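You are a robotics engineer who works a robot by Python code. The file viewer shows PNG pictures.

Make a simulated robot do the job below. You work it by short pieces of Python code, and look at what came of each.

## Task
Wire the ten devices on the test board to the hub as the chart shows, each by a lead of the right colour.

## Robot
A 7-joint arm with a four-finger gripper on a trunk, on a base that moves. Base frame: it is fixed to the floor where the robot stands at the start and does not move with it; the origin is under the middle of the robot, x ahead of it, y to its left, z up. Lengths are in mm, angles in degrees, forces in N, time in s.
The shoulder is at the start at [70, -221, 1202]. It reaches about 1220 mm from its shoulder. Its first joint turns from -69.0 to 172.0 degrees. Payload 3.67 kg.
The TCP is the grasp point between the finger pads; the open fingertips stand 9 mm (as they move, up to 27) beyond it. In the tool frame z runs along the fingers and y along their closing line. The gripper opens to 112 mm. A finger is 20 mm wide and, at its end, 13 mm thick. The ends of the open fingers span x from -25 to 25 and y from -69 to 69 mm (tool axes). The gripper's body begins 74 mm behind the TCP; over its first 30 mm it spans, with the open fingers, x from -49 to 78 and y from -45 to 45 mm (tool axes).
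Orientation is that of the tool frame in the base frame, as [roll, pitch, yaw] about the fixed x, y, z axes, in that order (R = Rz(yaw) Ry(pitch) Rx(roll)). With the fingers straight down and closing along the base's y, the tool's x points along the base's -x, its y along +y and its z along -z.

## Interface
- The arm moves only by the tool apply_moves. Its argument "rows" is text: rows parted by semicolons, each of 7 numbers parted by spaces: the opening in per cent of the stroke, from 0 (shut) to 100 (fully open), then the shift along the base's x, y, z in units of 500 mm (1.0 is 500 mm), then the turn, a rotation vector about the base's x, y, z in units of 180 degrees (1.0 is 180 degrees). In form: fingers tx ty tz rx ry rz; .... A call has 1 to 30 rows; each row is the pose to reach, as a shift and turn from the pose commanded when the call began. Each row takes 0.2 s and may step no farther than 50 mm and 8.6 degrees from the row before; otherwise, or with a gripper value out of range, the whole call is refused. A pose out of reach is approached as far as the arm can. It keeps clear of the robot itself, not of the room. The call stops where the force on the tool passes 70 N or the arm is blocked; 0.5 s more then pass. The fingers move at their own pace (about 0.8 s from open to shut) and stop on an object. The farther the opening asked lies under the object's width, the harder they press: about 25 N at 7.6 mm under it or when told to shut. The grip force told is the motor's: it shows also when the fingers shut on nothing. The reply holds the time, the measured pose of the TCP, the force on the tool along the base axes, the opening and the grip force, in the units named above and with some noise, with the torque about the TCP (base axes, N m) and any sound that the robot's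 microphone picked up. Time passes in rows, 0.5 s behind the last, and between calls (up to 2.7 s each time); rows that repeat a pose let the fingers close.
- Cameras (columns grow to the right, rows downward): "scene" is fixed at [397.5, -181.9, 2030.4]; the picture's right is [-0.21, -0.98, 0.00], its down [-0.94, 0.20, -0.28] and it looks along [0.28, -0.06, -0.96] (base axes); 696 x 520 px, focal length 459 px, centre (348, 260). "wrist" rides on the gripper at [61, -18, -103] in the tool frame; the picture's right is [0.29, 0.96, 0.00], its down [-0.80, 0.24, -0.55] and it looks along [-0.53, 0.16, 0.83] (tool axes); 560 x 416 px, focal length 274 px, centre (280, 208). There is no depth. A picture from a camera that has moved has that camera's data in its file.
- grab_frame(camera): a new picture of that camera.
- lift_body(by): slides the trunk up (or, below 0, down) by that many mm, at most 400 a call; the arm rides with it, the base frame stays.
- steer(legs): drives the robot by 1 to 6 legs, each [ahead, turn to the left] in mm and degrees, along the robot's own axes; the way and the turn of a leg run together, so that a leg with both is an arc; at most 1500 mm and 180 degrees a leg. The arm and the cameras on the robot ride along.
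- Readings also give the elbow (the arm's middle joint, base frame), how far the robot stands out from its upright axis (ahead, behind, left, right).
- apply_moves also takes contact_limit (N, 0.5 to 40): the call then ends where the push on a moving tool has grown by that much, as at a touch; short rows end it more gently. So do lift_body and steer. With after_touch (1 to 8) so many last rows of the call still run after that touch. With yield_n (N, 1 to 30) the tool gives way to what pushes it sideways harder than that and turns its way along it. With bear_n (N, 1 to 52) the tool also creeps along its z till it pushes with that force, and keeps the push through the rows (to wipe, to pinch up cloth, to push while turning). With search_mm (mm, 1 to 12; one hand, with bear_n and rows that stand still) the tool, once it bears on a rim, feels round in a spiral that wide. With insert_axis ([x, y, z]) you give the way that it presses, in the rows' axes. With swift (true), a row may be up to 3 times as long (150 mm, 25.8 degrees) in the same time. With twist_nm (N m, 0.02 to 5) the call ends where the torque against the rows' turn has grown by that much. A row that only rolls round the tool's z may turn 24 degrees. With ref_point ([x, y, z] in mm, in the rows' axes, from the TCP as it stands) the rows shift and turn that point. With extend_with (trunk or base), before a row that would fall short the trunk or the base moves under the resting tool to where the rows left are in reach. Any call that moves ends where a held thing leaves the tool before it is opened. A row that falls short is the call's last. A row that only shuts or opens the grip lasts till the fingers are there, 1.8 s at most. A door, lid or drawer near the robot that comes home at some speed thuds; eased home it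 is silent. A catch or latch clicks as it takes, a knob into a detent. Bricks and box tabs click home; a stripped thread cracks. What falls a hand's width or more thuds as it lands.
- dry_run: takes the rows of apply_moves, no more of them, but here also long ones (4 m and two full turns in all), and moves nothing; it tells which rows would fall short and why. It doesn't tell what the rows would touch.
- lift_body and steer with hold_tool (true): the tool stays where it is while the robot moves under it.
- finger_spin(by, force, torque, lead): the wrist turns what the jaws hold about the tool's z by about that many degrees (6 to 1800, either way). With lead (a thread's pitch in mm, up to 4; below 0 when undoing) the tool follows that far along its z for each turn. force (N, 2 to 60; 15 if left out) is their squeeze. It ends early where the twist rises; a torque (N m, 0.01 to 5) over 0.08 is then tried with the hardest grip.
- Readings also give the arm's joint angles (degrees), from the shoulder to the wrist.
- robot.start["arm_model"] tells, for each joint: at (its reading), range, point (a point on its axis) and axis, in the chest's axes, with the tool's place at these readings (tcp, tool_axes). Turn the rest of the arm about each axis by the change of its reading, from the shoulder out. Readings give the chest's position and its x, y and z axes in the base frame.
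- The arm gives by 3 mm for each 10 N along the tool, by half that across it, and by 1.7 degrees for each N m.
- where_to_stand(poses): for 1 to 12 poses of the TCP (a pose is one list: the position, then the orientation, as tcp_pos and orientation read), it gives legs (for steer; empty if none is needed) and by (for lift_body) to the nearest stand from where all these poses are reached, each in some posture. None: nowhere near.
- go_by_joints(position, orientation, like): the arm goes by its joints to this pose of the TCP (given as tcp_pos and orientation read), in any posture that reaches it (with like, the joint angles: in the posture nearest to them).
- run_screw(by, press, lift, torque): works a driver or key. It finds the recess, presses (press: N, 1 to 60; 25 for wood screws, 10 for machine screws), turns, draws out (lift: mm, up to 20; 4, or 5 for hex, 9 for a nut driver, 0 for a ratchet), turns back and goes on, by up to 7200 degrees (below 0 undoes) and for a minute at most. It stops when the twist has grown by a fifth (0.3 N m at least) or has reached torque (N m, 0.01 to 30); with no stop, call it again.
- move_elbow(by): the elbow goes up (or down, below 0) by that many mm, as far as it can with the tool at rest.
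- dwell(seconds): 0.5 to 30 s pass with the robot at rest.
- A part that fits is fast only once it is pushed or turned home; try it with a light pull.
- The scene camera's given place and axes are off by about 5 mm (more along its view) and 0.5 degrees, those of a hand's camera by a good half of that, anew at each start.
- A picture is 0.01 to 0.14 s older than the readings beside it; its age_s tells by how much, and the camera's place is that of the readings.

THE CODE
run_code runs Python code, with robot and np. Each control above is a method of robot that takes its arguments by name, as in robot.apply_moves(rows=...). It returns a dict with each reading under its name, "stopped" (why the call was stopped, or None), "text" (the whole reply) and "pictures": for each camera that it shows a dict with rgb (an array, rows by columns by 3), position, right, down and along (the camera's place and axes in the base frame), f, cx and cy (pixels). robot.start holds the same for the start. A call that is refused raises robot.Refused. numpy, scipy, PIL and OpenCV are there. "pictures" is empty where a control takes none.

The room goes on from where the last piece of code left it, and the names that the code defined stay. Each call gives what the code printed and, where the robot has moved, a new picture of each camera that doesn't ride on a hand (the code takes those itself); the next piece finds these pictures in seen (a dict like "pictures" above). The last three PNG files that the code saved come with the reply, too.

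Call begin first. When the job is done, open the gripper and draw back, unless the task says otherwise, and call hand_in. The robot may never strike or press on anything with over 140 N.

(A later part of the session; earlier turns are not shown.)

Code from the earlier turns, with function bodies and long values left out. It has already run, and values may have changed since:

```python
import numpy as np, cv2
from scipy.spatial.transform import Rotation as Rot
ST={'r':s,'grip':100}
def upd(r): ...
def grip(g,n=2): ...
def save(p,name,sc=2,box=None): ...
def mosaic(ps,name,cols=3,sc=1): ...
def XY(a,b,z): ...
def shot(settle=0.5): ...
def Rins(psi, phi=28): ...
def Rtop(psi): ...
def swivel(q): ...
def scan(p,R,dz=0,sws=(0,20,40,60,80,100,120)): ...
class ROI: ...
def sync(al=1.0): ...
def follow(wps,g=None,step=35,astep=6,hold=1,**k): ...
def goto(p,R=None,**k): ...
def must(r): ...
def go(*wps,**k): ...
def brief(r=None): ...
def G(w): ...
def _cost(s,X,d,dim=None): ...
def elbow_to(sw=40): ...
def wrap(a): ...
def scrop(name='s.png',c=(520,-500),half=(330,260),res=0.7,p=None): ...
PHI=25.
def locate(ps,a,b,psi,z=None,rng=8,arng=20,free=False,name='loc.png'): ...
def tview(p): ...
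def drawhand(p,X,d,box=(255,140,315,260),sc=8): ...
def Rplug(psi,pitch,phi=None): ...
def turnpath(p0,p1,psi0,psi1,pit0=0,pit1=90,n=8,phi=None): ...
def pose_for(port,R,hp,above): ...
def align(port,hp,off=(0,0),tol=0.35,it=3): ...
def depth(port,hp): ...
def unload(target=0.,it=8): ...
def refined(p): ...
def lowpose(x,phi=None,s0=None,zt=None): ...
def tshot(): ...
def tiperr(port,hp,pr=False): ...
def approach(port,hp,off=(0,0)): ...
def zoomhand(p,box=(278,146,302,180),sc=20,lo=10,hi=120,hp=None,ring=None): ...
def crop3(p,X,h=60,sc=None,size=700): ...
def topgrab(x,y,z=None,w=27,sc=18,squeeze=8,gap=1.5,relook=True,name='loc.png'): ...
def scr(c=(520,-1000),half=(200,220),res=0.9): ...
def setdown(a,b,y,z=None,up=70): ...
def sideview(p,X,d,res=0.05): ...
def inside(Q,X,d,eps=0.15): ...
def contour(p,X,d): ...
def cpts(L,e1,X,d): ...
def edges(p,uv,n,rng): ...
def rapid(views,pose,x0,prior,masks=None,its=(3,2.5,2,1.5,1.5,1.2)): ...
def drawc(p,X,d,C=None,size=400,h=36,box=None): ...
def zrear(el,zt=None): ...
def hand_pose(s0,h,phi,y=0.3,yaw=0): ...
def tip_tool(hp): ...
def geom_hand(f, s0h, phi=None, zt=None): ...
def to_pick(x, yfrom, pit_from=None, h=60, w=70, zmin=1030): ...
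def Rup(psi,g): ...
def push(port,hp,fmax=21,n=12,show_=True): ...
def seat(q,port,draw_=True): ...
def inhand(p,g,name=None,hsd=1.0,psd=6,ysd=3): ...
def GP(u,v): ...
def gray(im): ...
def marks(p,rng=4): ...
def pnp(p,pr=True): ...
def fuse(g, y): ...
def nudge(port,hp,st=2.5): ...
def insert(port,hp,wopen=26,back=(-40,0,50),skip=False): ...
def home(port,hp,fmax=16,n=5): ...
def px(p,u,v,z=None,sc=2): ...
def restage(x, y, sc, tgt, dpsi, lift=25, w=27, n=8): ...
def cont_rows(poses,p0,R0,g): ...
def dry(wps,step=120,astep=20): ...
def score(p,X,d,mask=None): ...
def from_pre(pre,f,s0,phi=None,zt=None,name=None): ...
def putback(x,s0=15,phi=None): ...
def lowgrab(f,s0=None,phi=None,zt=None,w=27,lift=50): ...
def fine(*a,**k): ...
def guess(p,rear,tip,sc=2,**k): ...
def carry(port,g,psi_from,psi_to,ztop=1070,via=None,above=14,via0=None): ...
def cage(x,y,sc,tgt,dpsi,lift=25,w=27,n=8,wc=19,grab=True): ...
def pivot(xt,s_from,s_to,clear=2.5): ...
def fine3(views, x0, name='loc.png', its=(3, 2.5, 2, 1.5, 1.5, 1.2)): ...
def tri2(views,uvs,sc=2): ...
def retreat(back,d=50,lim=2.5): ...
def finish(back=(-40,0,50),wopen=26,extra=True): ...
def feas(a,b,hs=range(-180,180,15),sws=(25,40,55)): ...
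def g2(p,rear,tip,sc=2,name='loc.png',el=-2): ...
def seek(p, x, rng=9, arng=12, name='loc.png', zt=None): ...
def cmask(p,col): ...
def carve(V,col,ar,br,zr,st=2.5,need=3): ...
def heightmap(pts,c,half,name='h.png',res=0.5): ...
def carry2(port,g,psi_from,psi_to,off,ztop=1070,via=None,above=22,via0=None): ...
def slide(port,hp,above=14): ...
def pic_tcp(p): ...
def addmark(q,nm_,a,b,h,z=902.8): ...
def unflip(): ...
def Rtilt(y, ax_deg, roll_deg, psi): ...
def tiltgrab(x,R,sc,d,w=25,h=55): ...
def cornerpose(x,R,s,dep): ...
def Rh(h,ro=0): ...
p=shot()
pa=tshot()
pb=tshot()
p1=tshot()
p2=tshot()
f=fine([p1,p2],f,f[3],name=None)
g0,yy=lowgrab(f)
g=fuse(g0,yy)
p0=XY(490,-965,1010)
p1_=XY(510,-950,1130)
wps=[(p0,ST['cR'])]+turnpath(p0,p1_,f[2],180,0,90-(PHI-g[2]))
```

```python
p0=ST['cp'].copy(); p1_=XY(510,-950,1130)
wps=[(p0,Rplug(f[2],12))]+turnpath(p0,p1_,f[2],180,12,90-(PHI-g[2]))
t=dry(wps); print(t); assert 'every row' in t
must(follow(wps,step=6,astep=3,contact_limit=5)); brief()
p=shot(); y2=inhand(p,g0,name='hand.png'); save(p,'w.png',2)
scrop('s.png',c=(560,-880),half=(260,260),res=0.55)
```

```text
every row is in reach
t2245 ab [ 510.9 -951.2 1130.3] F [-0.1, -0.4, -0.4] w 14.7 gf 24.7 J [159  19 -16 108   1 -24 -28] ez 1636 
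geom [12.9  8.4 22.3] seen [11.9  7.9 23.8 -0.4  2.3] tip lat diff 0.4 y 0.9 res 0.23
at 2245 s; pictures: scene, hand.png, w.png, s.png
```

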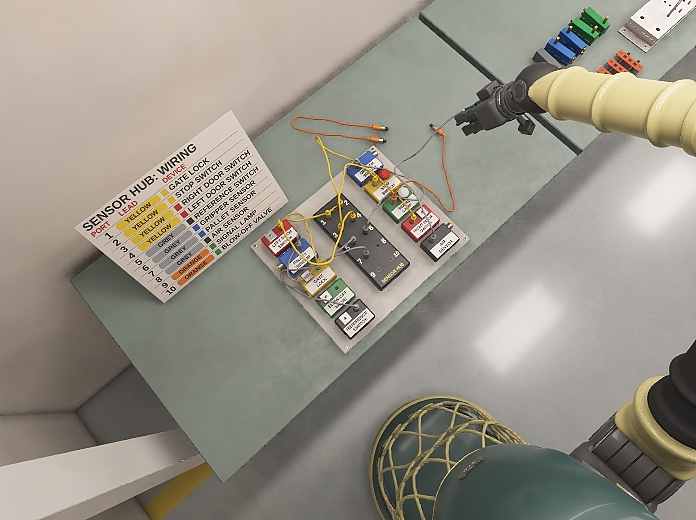

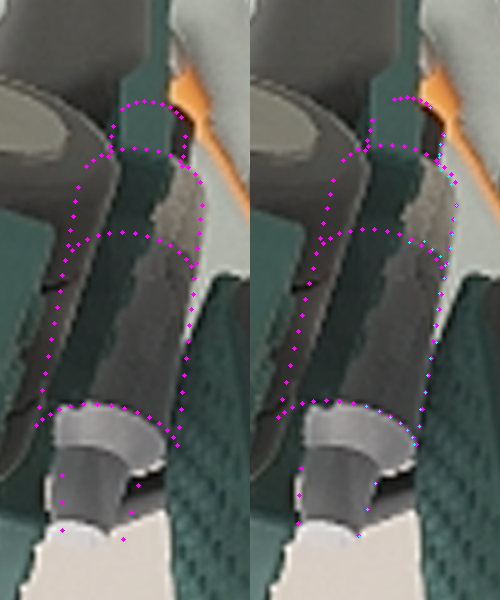

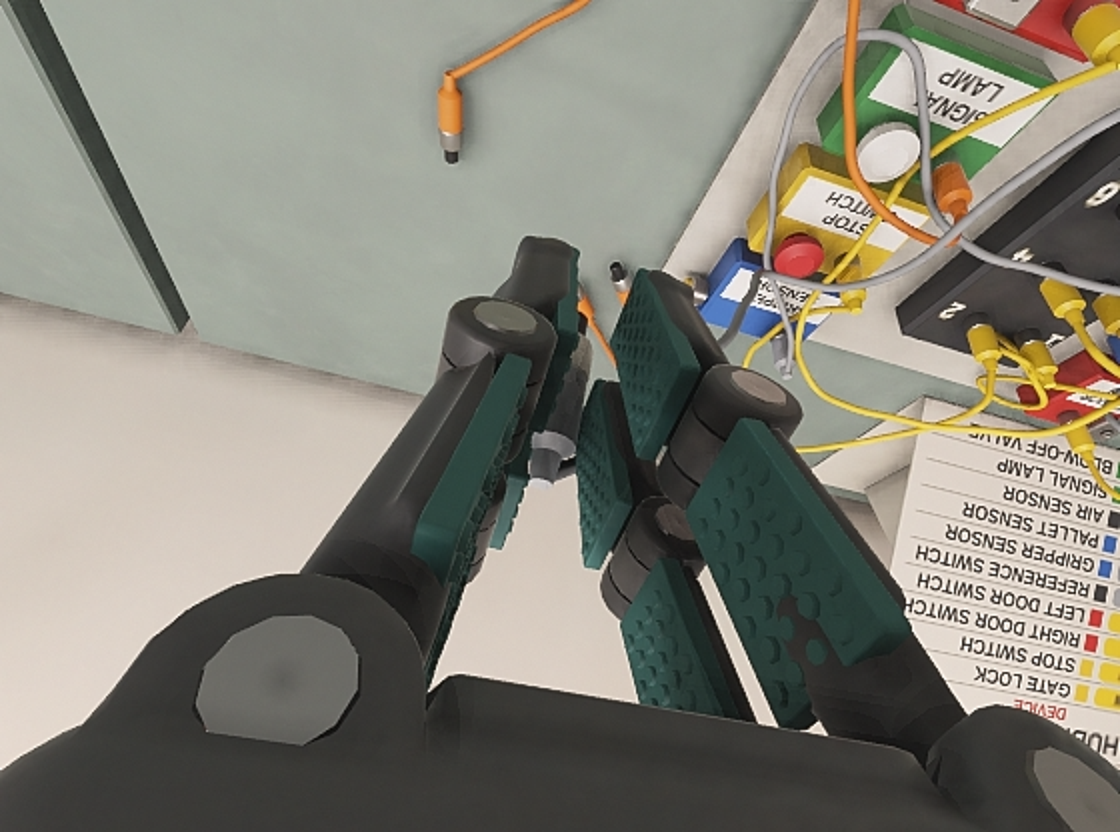

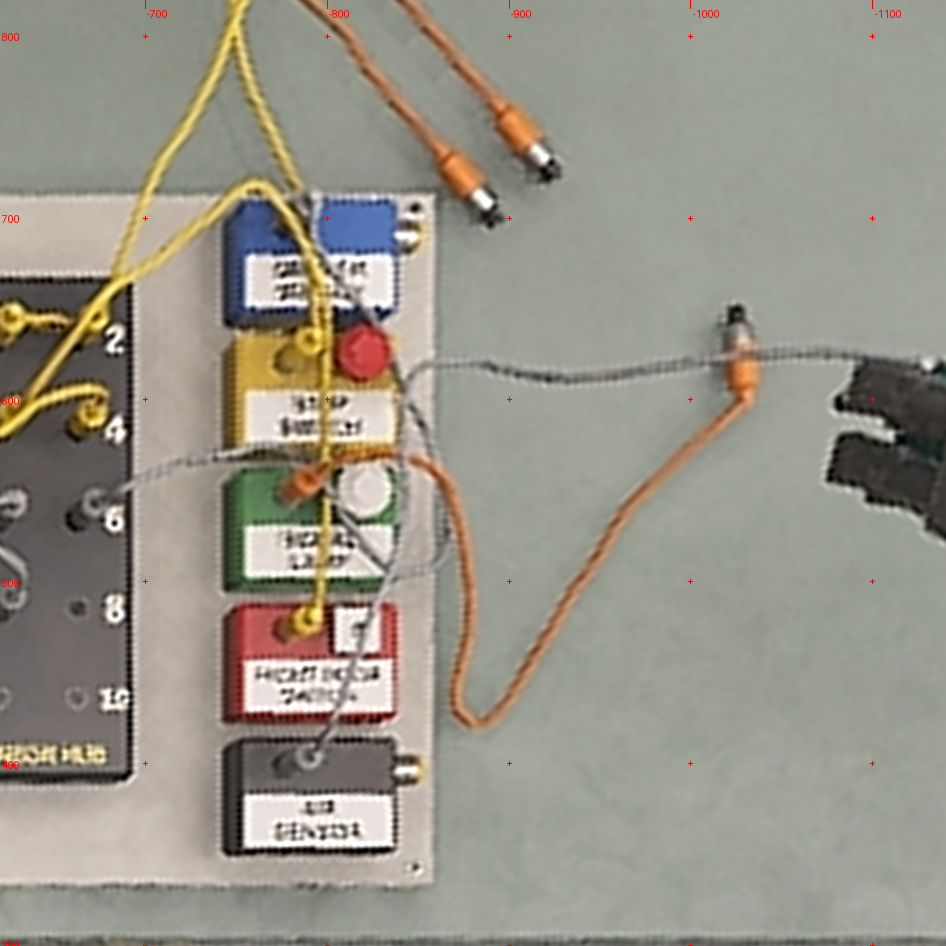

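```python
g=np.array([12.1,7.5,25.0,-0.2,1.5]); hp=hand_pose(*g); Ri=Rup(180,g); ph=pose_for(8,Ri,hp,14)
elbow_to(32)
wps=[(XY(400,-1020,1060),Ri),(XY(350,-930,1050),Ri),(XY(360,-800,1065),Ri),(XY(420,-690,1060),Ri)]
t=dry(wps); print(t); assert 'every row' in t
must(follow(wps,step=7,contact_limit=4)); brief(); elbow_to(35)
must(goto(ph+XY(-12,0,30),Ri,step=7,contact_limit=3)); must(goto(ph,Ri,step=5,contact_limit=3)); elbow_to(35); brief()
p=shot(); save(p,'w.png',2); pnp(p)
scrop('s.png',c=(520,-800),half=(260,240),res=0.55)
```

```text
swivel 11 -> 32
every row is in reach
t2269 ab [ 421.  -689.9 1060. ] F [0.5, 0.6, 0.2] w 14.7 gf 25.6 J [160   4   0 132 -24  -4  18] ez 1665 
swivel 4 -> 34
swivel 32 -> 32
t2278 ab [ 453.7 -653.5  961.9] F [0.5, -1.0, 0.2] w 14.7 gf 24.7 J [ 142   26   20  128 -108  -29   94] ez 1539 
pnp [9, 10, 'blow', '10', 'hub', 'gate', 'gate', 'gate', 'gate', 'gate', 'gate', 'lamp', 'lamp', 'lamp'] res 0.22 vs reading [ 1.12 -0.36  0.79]
at 2278 s; pictures: scene, w.png, s.png
```

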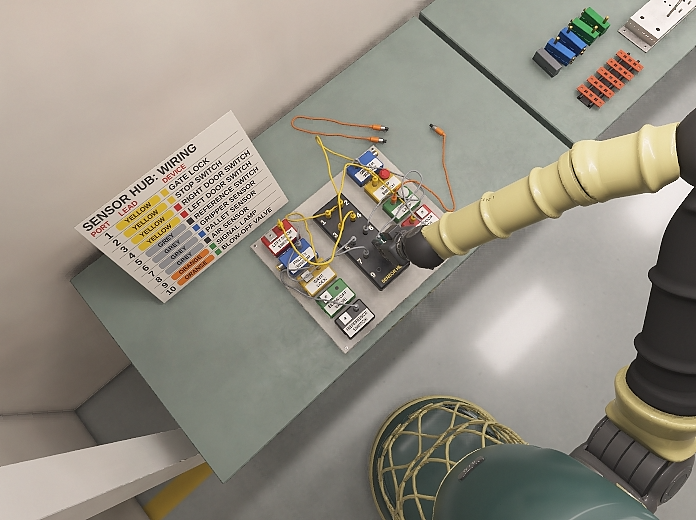

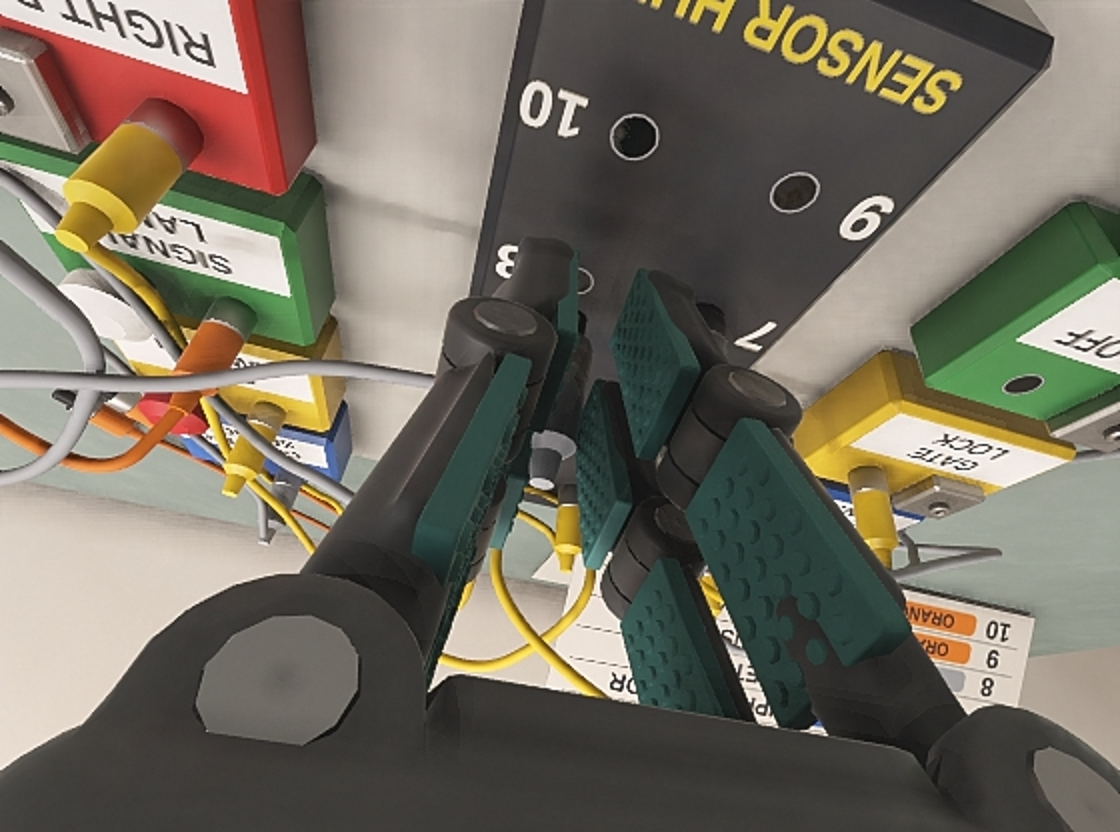

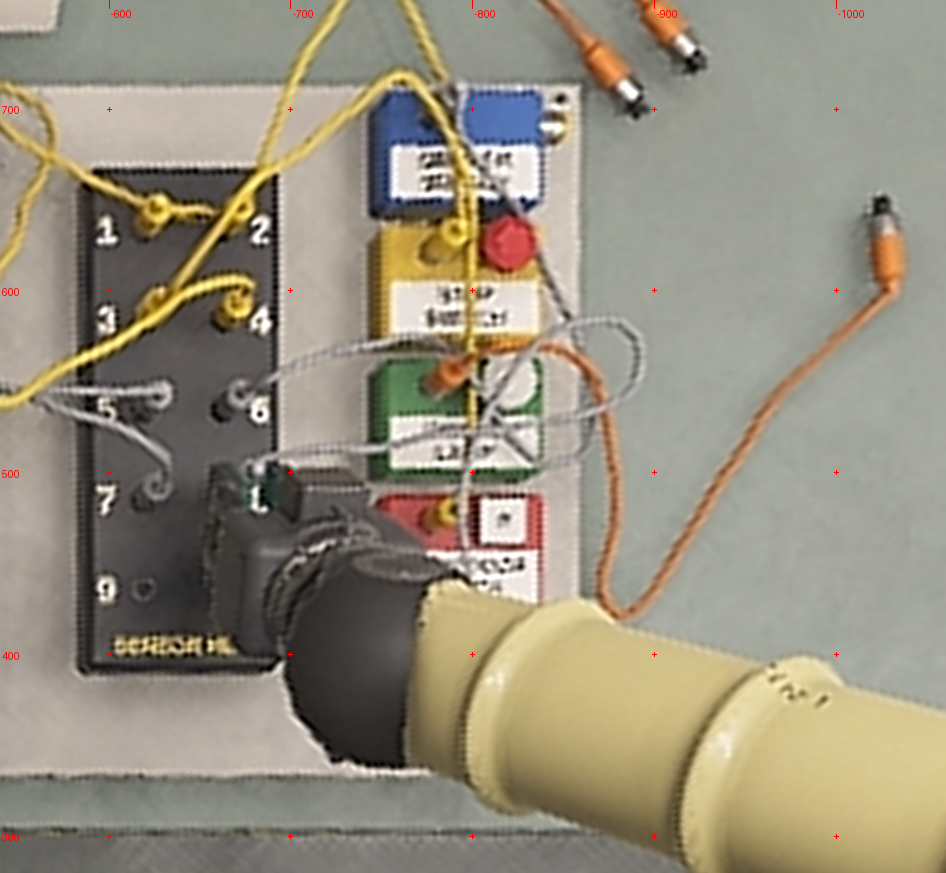

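```python
y2=inhand(p,g0,name=None)
mosaic([zoomhand(q_,box=(255,135,305,255),sc=6,lo=0,hi=hi_) for q_,hi_ in ((ST['post'],255),(p,130))],'z.png',2,1)
```

```text
geom [12.9  8.4 22.3] seen [11.9  7.7 23.4 -0.4  1.9] tip lat diff 0.0 y 0.7 res 0.18
at 2278 s; pictures: z.png
```

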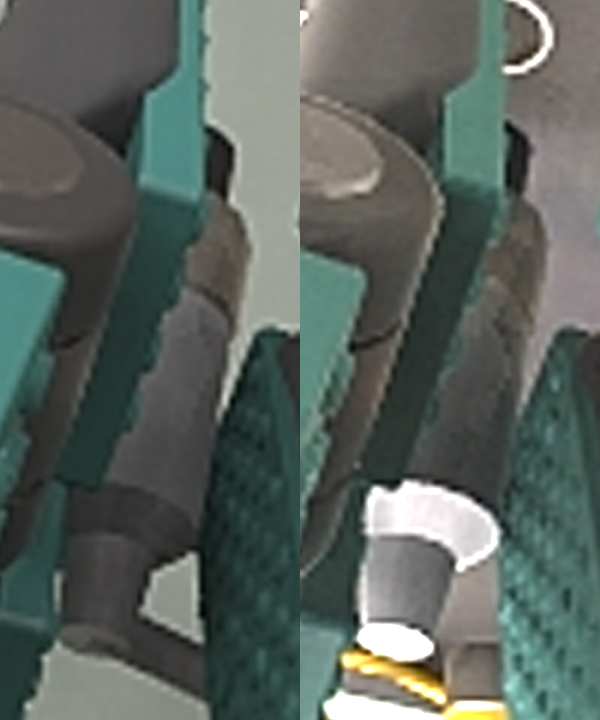

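```python
g=np.array([12.1,7.5,25.0,-0.2,0.9]); hp=hand_pose(*g)
ok=insert(8,hp,wopen=24,back=(-25,5,60)); print(ok)
p=shot(); save(p,'w.png',2)
scrop('s.png',c=(520,-800),half=(260,240),res=0.55)
```

```text
pnp [9, 10, 'blow', '10', 'hub', 'gate', 'gate', 'gate', 'gate', 'gate', 'gate', 'lamp', 'lamp', 'lamp'] res 0.22 vs reading [ 1.16 -0.32  0.7 ]
hover err [ 1.4   0.69 13.16] 14
low err [-1.04 -0.77  6.2 ] 15
touch at [ 0.32  0.21 -2.62] 15 F [-0.84  1.03 -0.04] stopped
  0 F [ 1.5 -0.   4.2] tip [ 0.3  0.2 -3. ] 15 
  1 F [-0.9  0.7  6.2] tip [ 0.3  0.2 -5.1] 15 
  2 F [-0.6  0.9  9.1] tip [ 0.3  0.2 -5.7] 8 
  3 F [-0.1  0.4  8.8] tip [ 0.3  0.3 -8.7] 15 
  >> heard: snap
  4 F [-0.2  0.4  8.5] tip [  0.2   0.3 -10.4] 15 
  home F [-0.8 -1.3 13.8] tip [  0.2   0.4 -10.7] 13 
  home F [-0.4 -1.4 16.2] tip [  0.2   0.5 -10.7] 15 
pull -2.4 gave 0.1
t2308 ab [ 405.8 -649.9 1042.5] F [0.4, 1.4, 0.6] w 23.3 gf 0.0 J [154  26  19 134 -95 -30  85] ez 1597 
True
at 2308 s; pictures: scene, w.png, s.png
```

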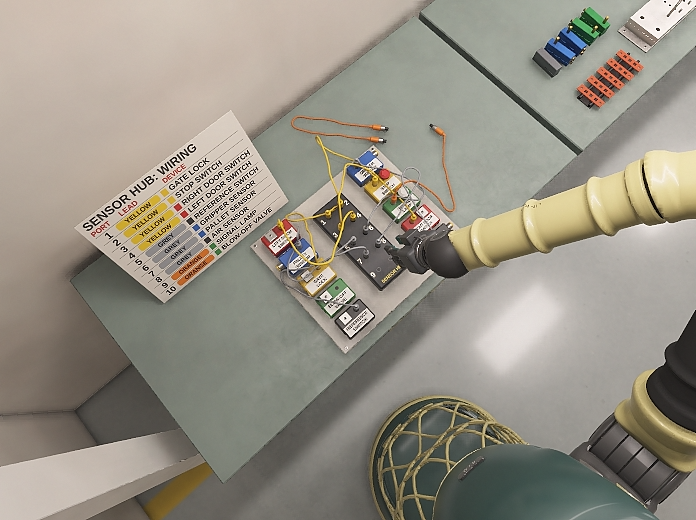

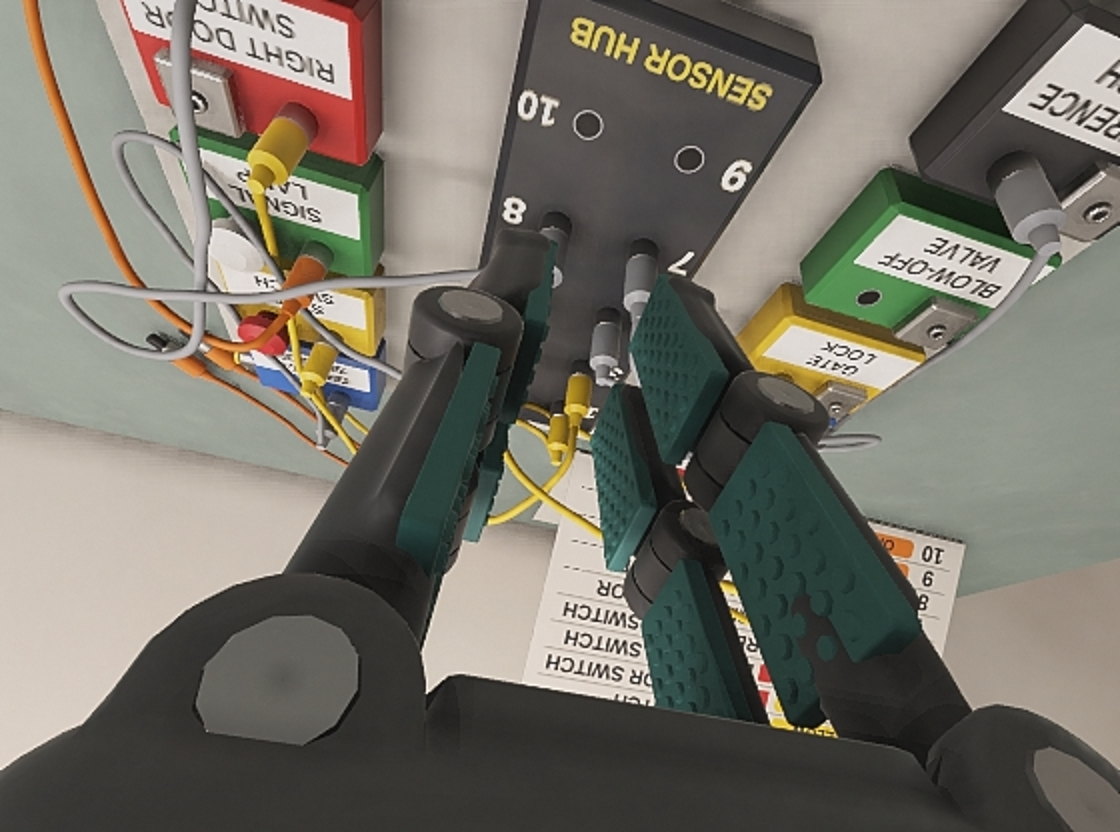

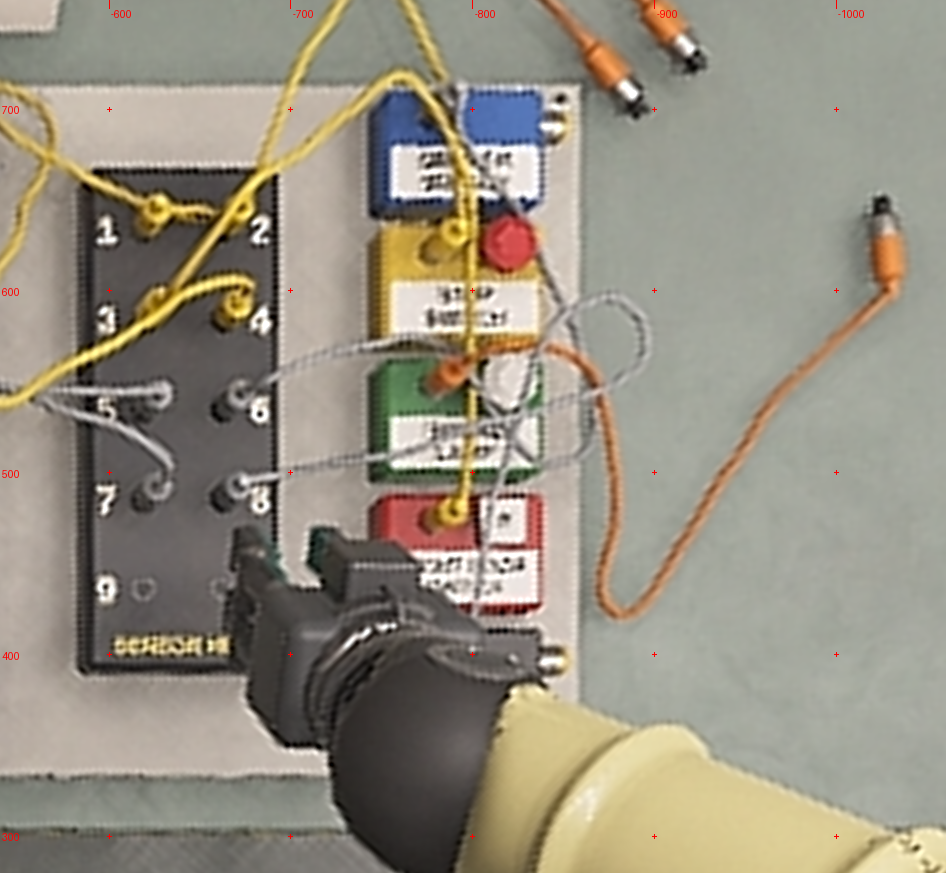

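```python
go((XY(390,-660,1140),ST['cR']),step=15); grip(100)
go((XY(480,-930,1140),Rtop(0)),(XY(612,-1030,1010),Rtop(0)),step=25); unflip(); elbow_to(30); brief()
p1=tshot(); f=seek(p1,(608,-1028,5),rng=10,arng=12,name=None)
go((XY(520,-1050,1060),Rtop(-40)),(XY(520,-1060,1060),Rtop(-110)),g=G(56))
elbow_to(15)
to_pick(f,-110,w=56)
unflip(); elbow_to(25); brief()
p2=tshot(); save(p2,'w.png',2); f=fine([p1,p2],f,f[3],name='loc.png')
```

```text
swivel 45 -> 30
t2317 ab [  609.6 -1032.8  1008.3] F [-0.6, 0.3, 0.4] w 112.0 gf 0.1 J [131  36   9  73 -35 -60  -7] ez 1443 
fine a,b,psi,el,z [  605.3 -1029.6     6.7    -1.3   870.7] dz -0.0 score 0.76
swivel 4 -> 4
t2329 ab [  605.6 -1028.3   955.4] F [0.8, 0.7, 0.0] w 55.7 gf 0.0 J [122  74  34 101   4  10  95] ez 1254 
t2335 ab [  604.6 -1028.8   953.5] F [0.3, 0.3, 0.4] w 55.7 gf 0.1 J [ 110   78   50  101 -154  -12 -111] ez 1214 
swivel 73 -> 72
t2336 ab [  604.2 -1029.3   953.8] F [0.8, -0.6, 0.5] w 55.7 gf 0.0 J [ 111   77   48  100 -159  -11 -106] ez 1227 
fine a,b,psi,el,z [  602.2 -1028.2     6.6    -1.6   869.4] dz -1.5 score 0.74
at 2337 s; pictures: scene, w.png, loc.png
```

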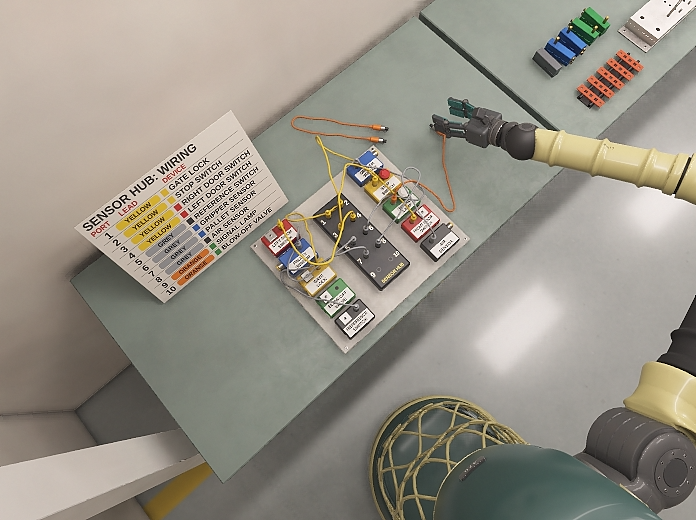

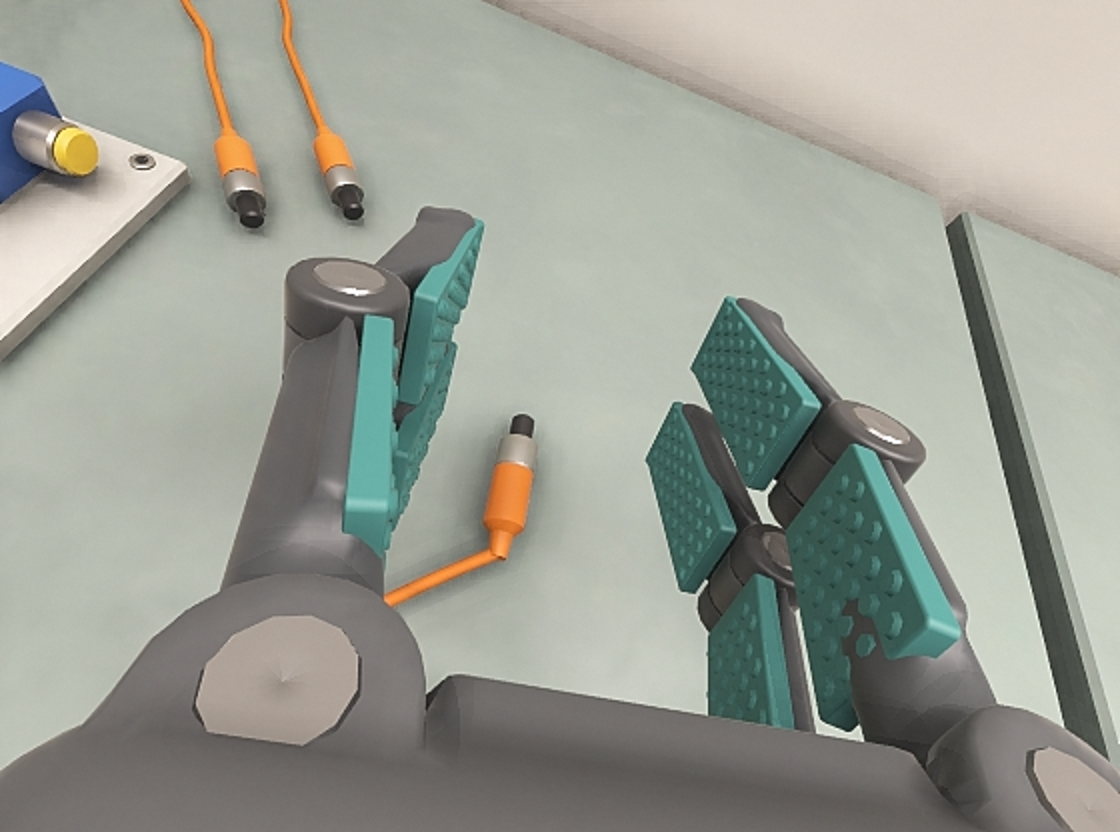

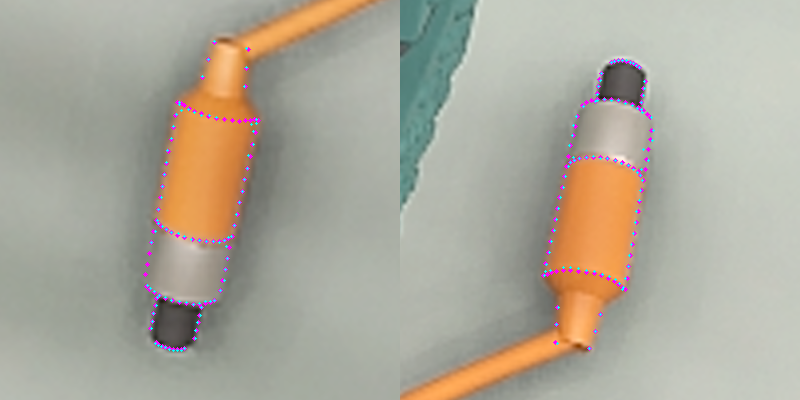

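```python
def posture(sw):
    (s_,q,e,ez),=scan(ST['cp'],ST['cR'],sws=(sw,)); print('like',np.round(q),e)
    upd(robot.go_by_joints(position=[float(v) for v in ST['cp']],orientation=[float(v) for v in Rot.from_matrix(ST['cR']).as_euler('xyz',degrees=True)],like=[float(v) for v in q])); sync(); brief()
go((ST['cp']+XY(30,-30,110),ST['cR']),step=15); brief()
posture(15)
pl,Rl=lowpose(f); go((pl+[0,0,60],Rl),step=15); brief()
p2=tshot(); f=fine([p1,p2],f,f[3],name=None)
```

```text
t2339 ab [  633.  -1058.8  1063.8] F [0.1, 0.6, 1.3] w 55.7 gf 0.0 J [ 139   69   22   96 -123   -6 -131] ez 1326 
like [142.  34. -16.  96. 109. -32.  30.] 0.0006465860807343041
t2346 ab [  632.9 -1059.   1063.5] F [-0.1, -0.6, -1.2] w 55.7 gf 0.1 J [143  36 -14  96 109 -30  29] ez 1509 
t2348 ab [  603.5 -1028.7   954.4] F [0.6, -0.1, -0.8] w 55.7 gf 0.1 J [134  36 -13 101 123 -39  13] ez 1460 
fine a,b,psi,el,z [  603.  -1028.9     6.4    -1.5   869.5] dz -1.3 score 0.74
at 2349 s; pictures: scene
```

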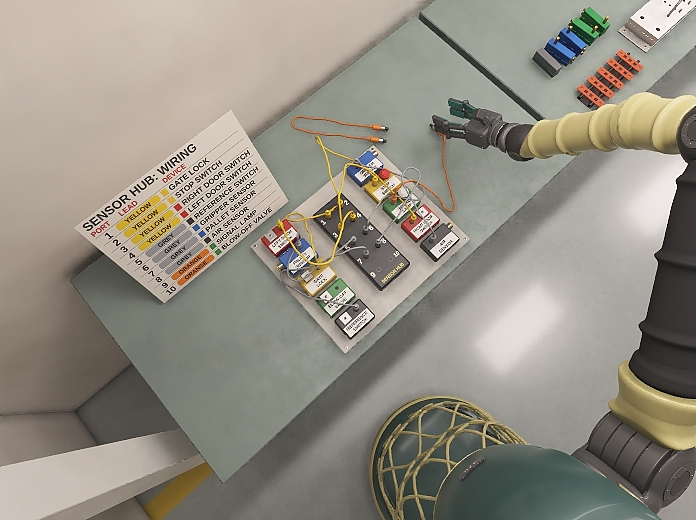

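```python
g0,yy=lowgrab(f); g=fuse(g0,yy); hp=hand_pose(*g); pit=90-(PHI-g[2])
p0=XY(620,-1015,990); p1_=XY(675,-915,1090)
wps=[(p0,Rplug(f[2]+8,10))]+turnpath(p0,p1_,f[2]+8,85,10,pit)
t=dry(wps); print(t); assert 'every row' in t
must(follow(wps,step=6,astep=3,contact_limit=5)); brief()
p=shot(); save(p,'w.png',2)
scrop('s.png',c=(600,-820),half=(280,240),res=0.55)
```

```text
touch -1.0 stopped in row 10: t pos err [-0.46 -1.56 -0.98]
fine a,b,psi,el,z [  602.4 -1027.8     6.5    -1.8   870.9] dz -0.1 score 0.72
from pre [12.6  8.  23.2] yaw off 0.0 side 1.2
t2356 ab [  602.7 -1027.5   894.4] F [0.6, -0.5, 1.6] w 14.6 gf 24.5 J [127  37 -11  98 125 -42  11] ez 1415 
geom [12.6  8.  23.2] seen [12.6  7.7 22.1 -0.3  0.5] tip lat diff -1.0 y -0.2 res 0.12
use [12.4  7.4 24.8 -0.1 -0.3]
every row is in reach
t2370 ab [ 674.7 -915.1 1090.3] F [-1.1, 0.2, -0.5] w 14.6 gf 24.3 J [122 -15 -42  72  21 -58  68] ez 1442
at 2371 s; pictures: scene, hand.png, w.png, s.png
```

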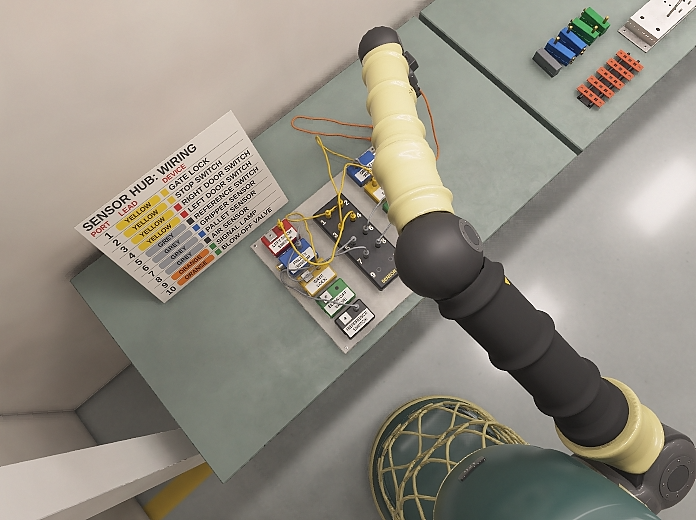

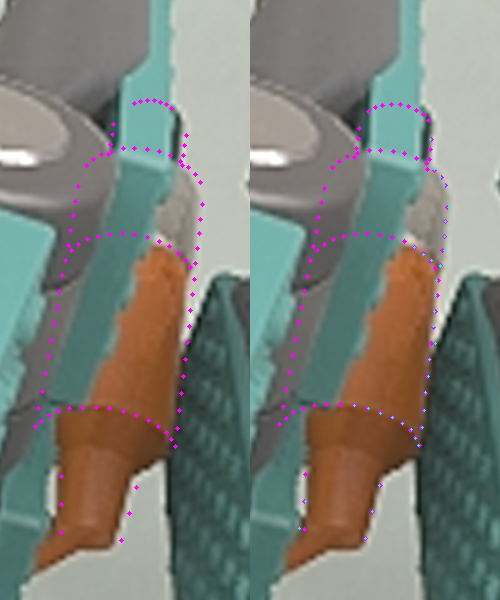

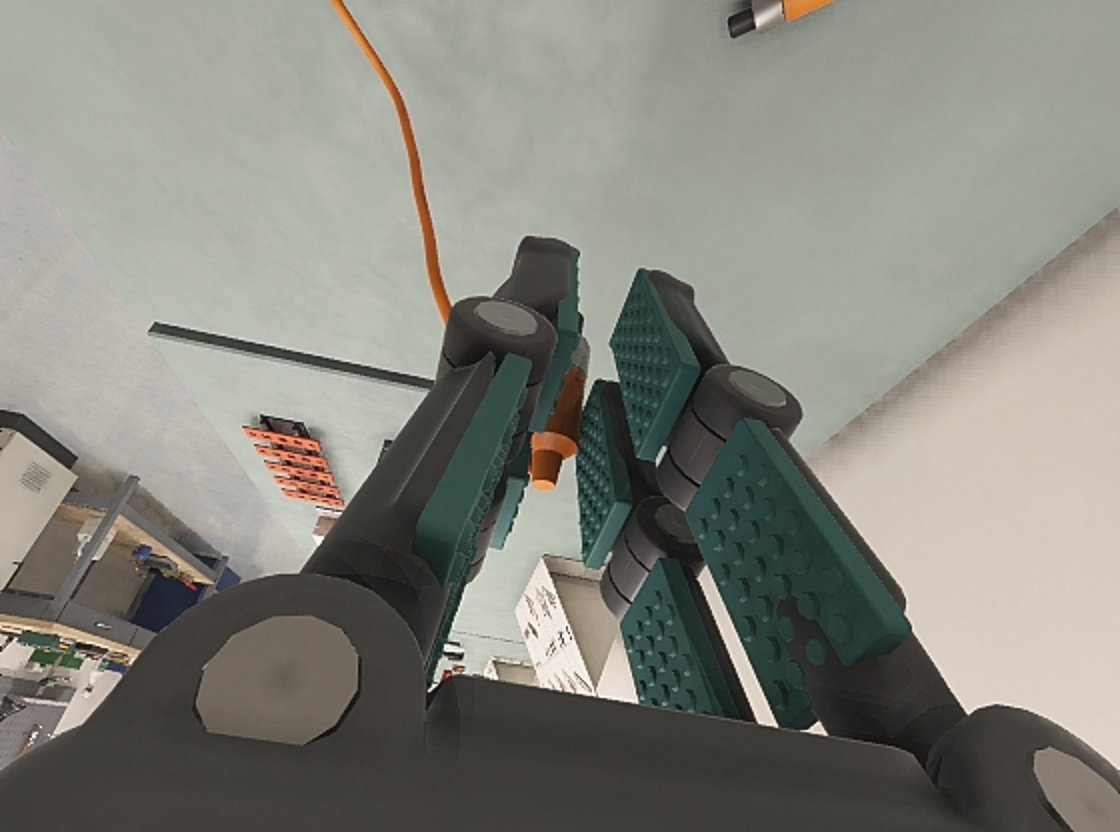

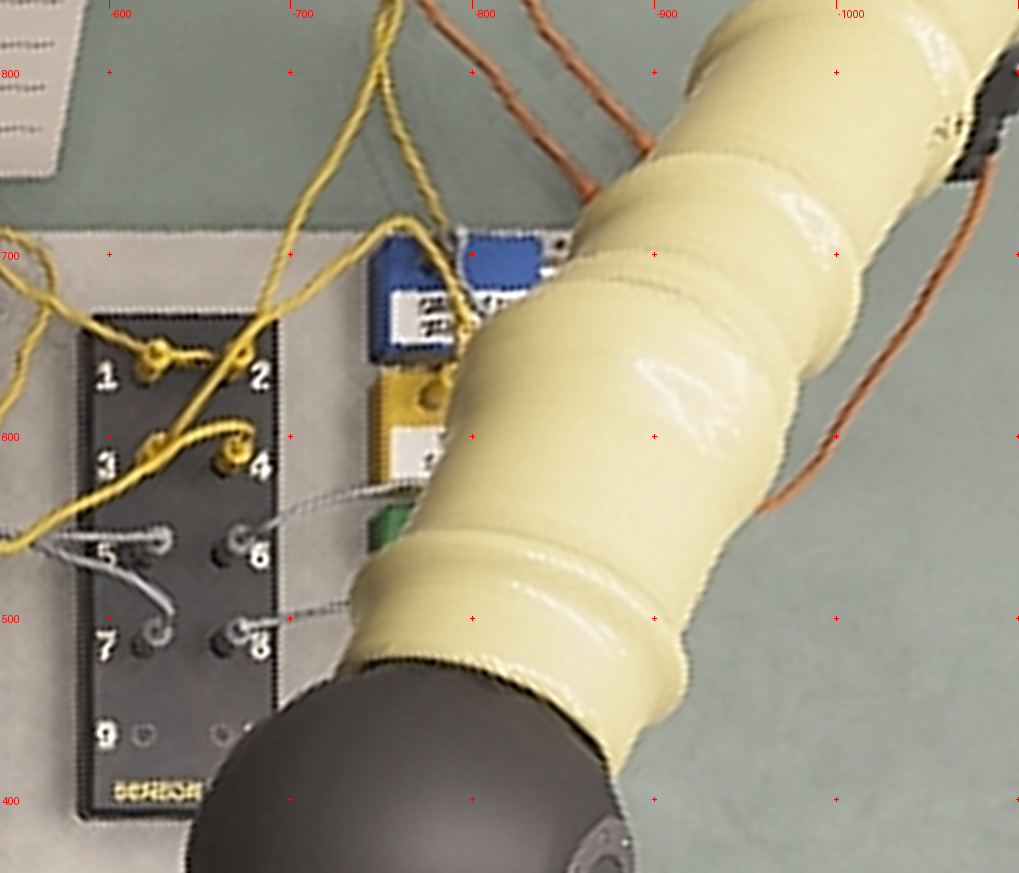

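```python
wps=[(XY(710,-870,1150),Rplug(115,pit)),(XY(735,-780,1195),Rplug(150,pit)),(XY(700,-700,1195),Rplug(170,pit))]
t=dry(wps); print(t); assert 'every row' in t
must(follow(wps,step=6,astep=3,contact_limit=4)); brief(); print(swivel(ST['r']['joint angles'])[0])
p=shot(); save(p,'w.png',2)
scrop('s.png',c=(600,-820),half=(280,240),res=0.55)
```

```text
every row is in reach
t2383 ab [ 700.7 -698.  1196.2] F [-0.8, 0.9, -0.2] w 14.6 gf 24.7 J [146  -7  -6  86  10 -36   0] ez 1602 
-9.442660384385082
at 2383 s; pictures: scene, w.png, s.png
```

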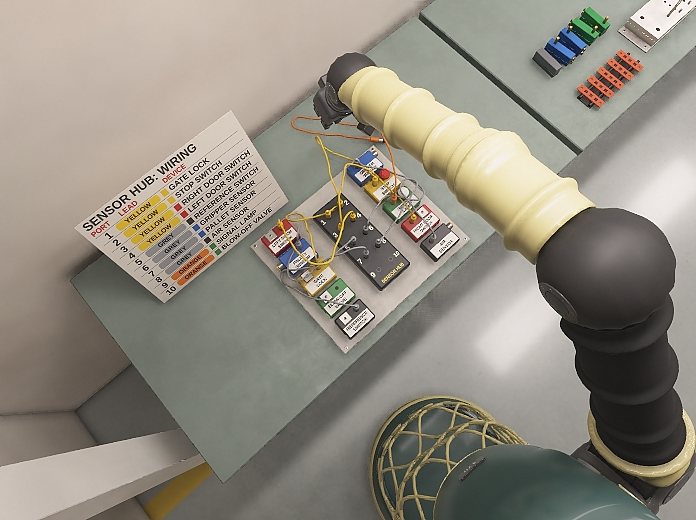

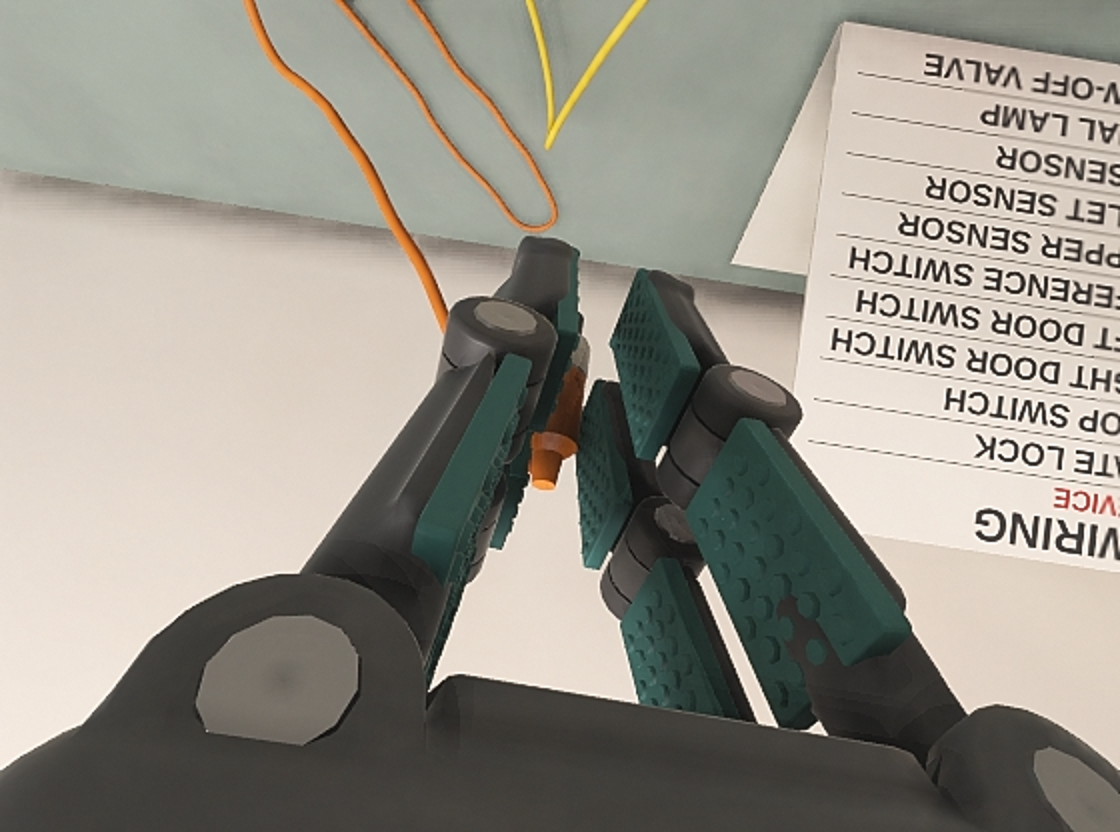

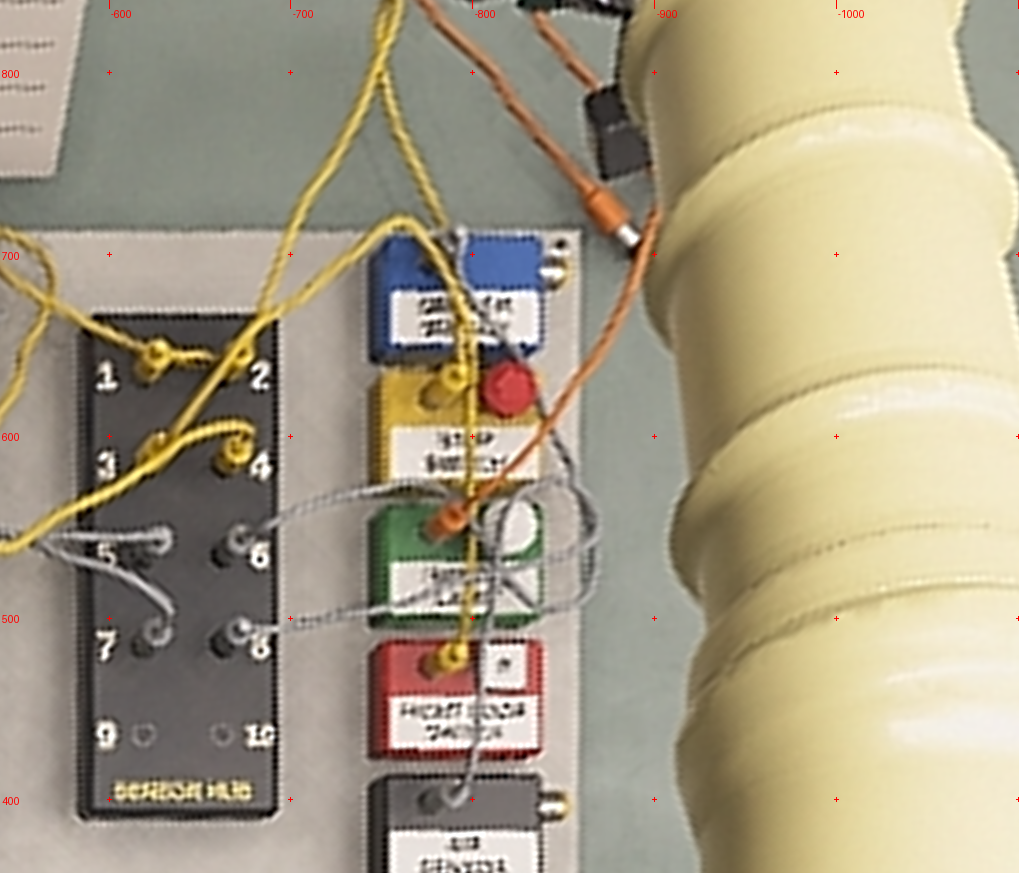

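```python
Ri=Rup(180,g); ph=pose_for(9,Ri,hp,14)
must(goto(XY(590,-690,1170),Ri,step=7,contact_limit=4)); brief()
if abs(swivel(ST['r']['joint angles'])[0])<15 or swivel(ST['r']['joint angles'])[0]<0: posture(35)
wps=[(XY(450,-650,1140),Ri),(XY(395,-615,1060),Ri)]
t=dry(wps); print(t); assert 'every row' in t
must(follow(wps,step=7,contact_limit=4)); brief(); elbow_to(35)
must(goto(ph+XY(-8,0,30),Ri,step=7,contact_limit=3)); must(goto(ph,Ri,step=5,contact_limit=3)); elbow_to(35); brief()
p=shot(); save(p,'w.png',2); pnp(p); y2=inhand(p,g0,name=None)
scrop('s.png',c=(540,-700),half=(260,240),res=0.55)
```

```text
t2388 ab [ 588.2 -691.  1170.4] F [0.1, 0.1, -0.4] w 14.6 gf 24.6 J [155  -1  -1 106   7 -25  -9] ez 1655 
like [150.  26.  24. 105. -59. -40.  42.] 4.243823521183761e-05
t2391 ab [ 588.7 -691.1 1170.2] F [-1.0, 0.2, -0.4] w 14.6 gf 24.6 J [150  26  24 105 -59 -40  42] ez 1587 
every row is in reach
t2403 ab [ 394.3 -613.9 1059.1] F [0.6, 0.7, -1.3] w 14.6 gf 25.2 J [160   6  12 135 -84 -11  86] ez 1672 
swivel 9 -> 34
swivel 35 -> 35
t2410 ab [ 405.4 -612.1  964. ] F [-0.1, -0.3, 0.3] w 14.6 gf 24.9 J [ 140   26   25  134 -114  -36  104] ez 1541 
pnp [10, 'blow', '6', '8', '10', 'hub', 'hub', 'hub', 'ref', 'blow', 'blow', 'blow', 'blow', 'blow', 'rdoor', 'lamp', 'lamp', 'lamp'] res 0.23 vs reading [ 1.12 -0.08  0.16]
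geom [12.6  8.  23.2] seen [11.9  7.8 24.  -0.2  0. ] tip lat diff 0.3 y -0.5 res 0.37
at 2410 s; pictures: scene, w.png, s.png
```

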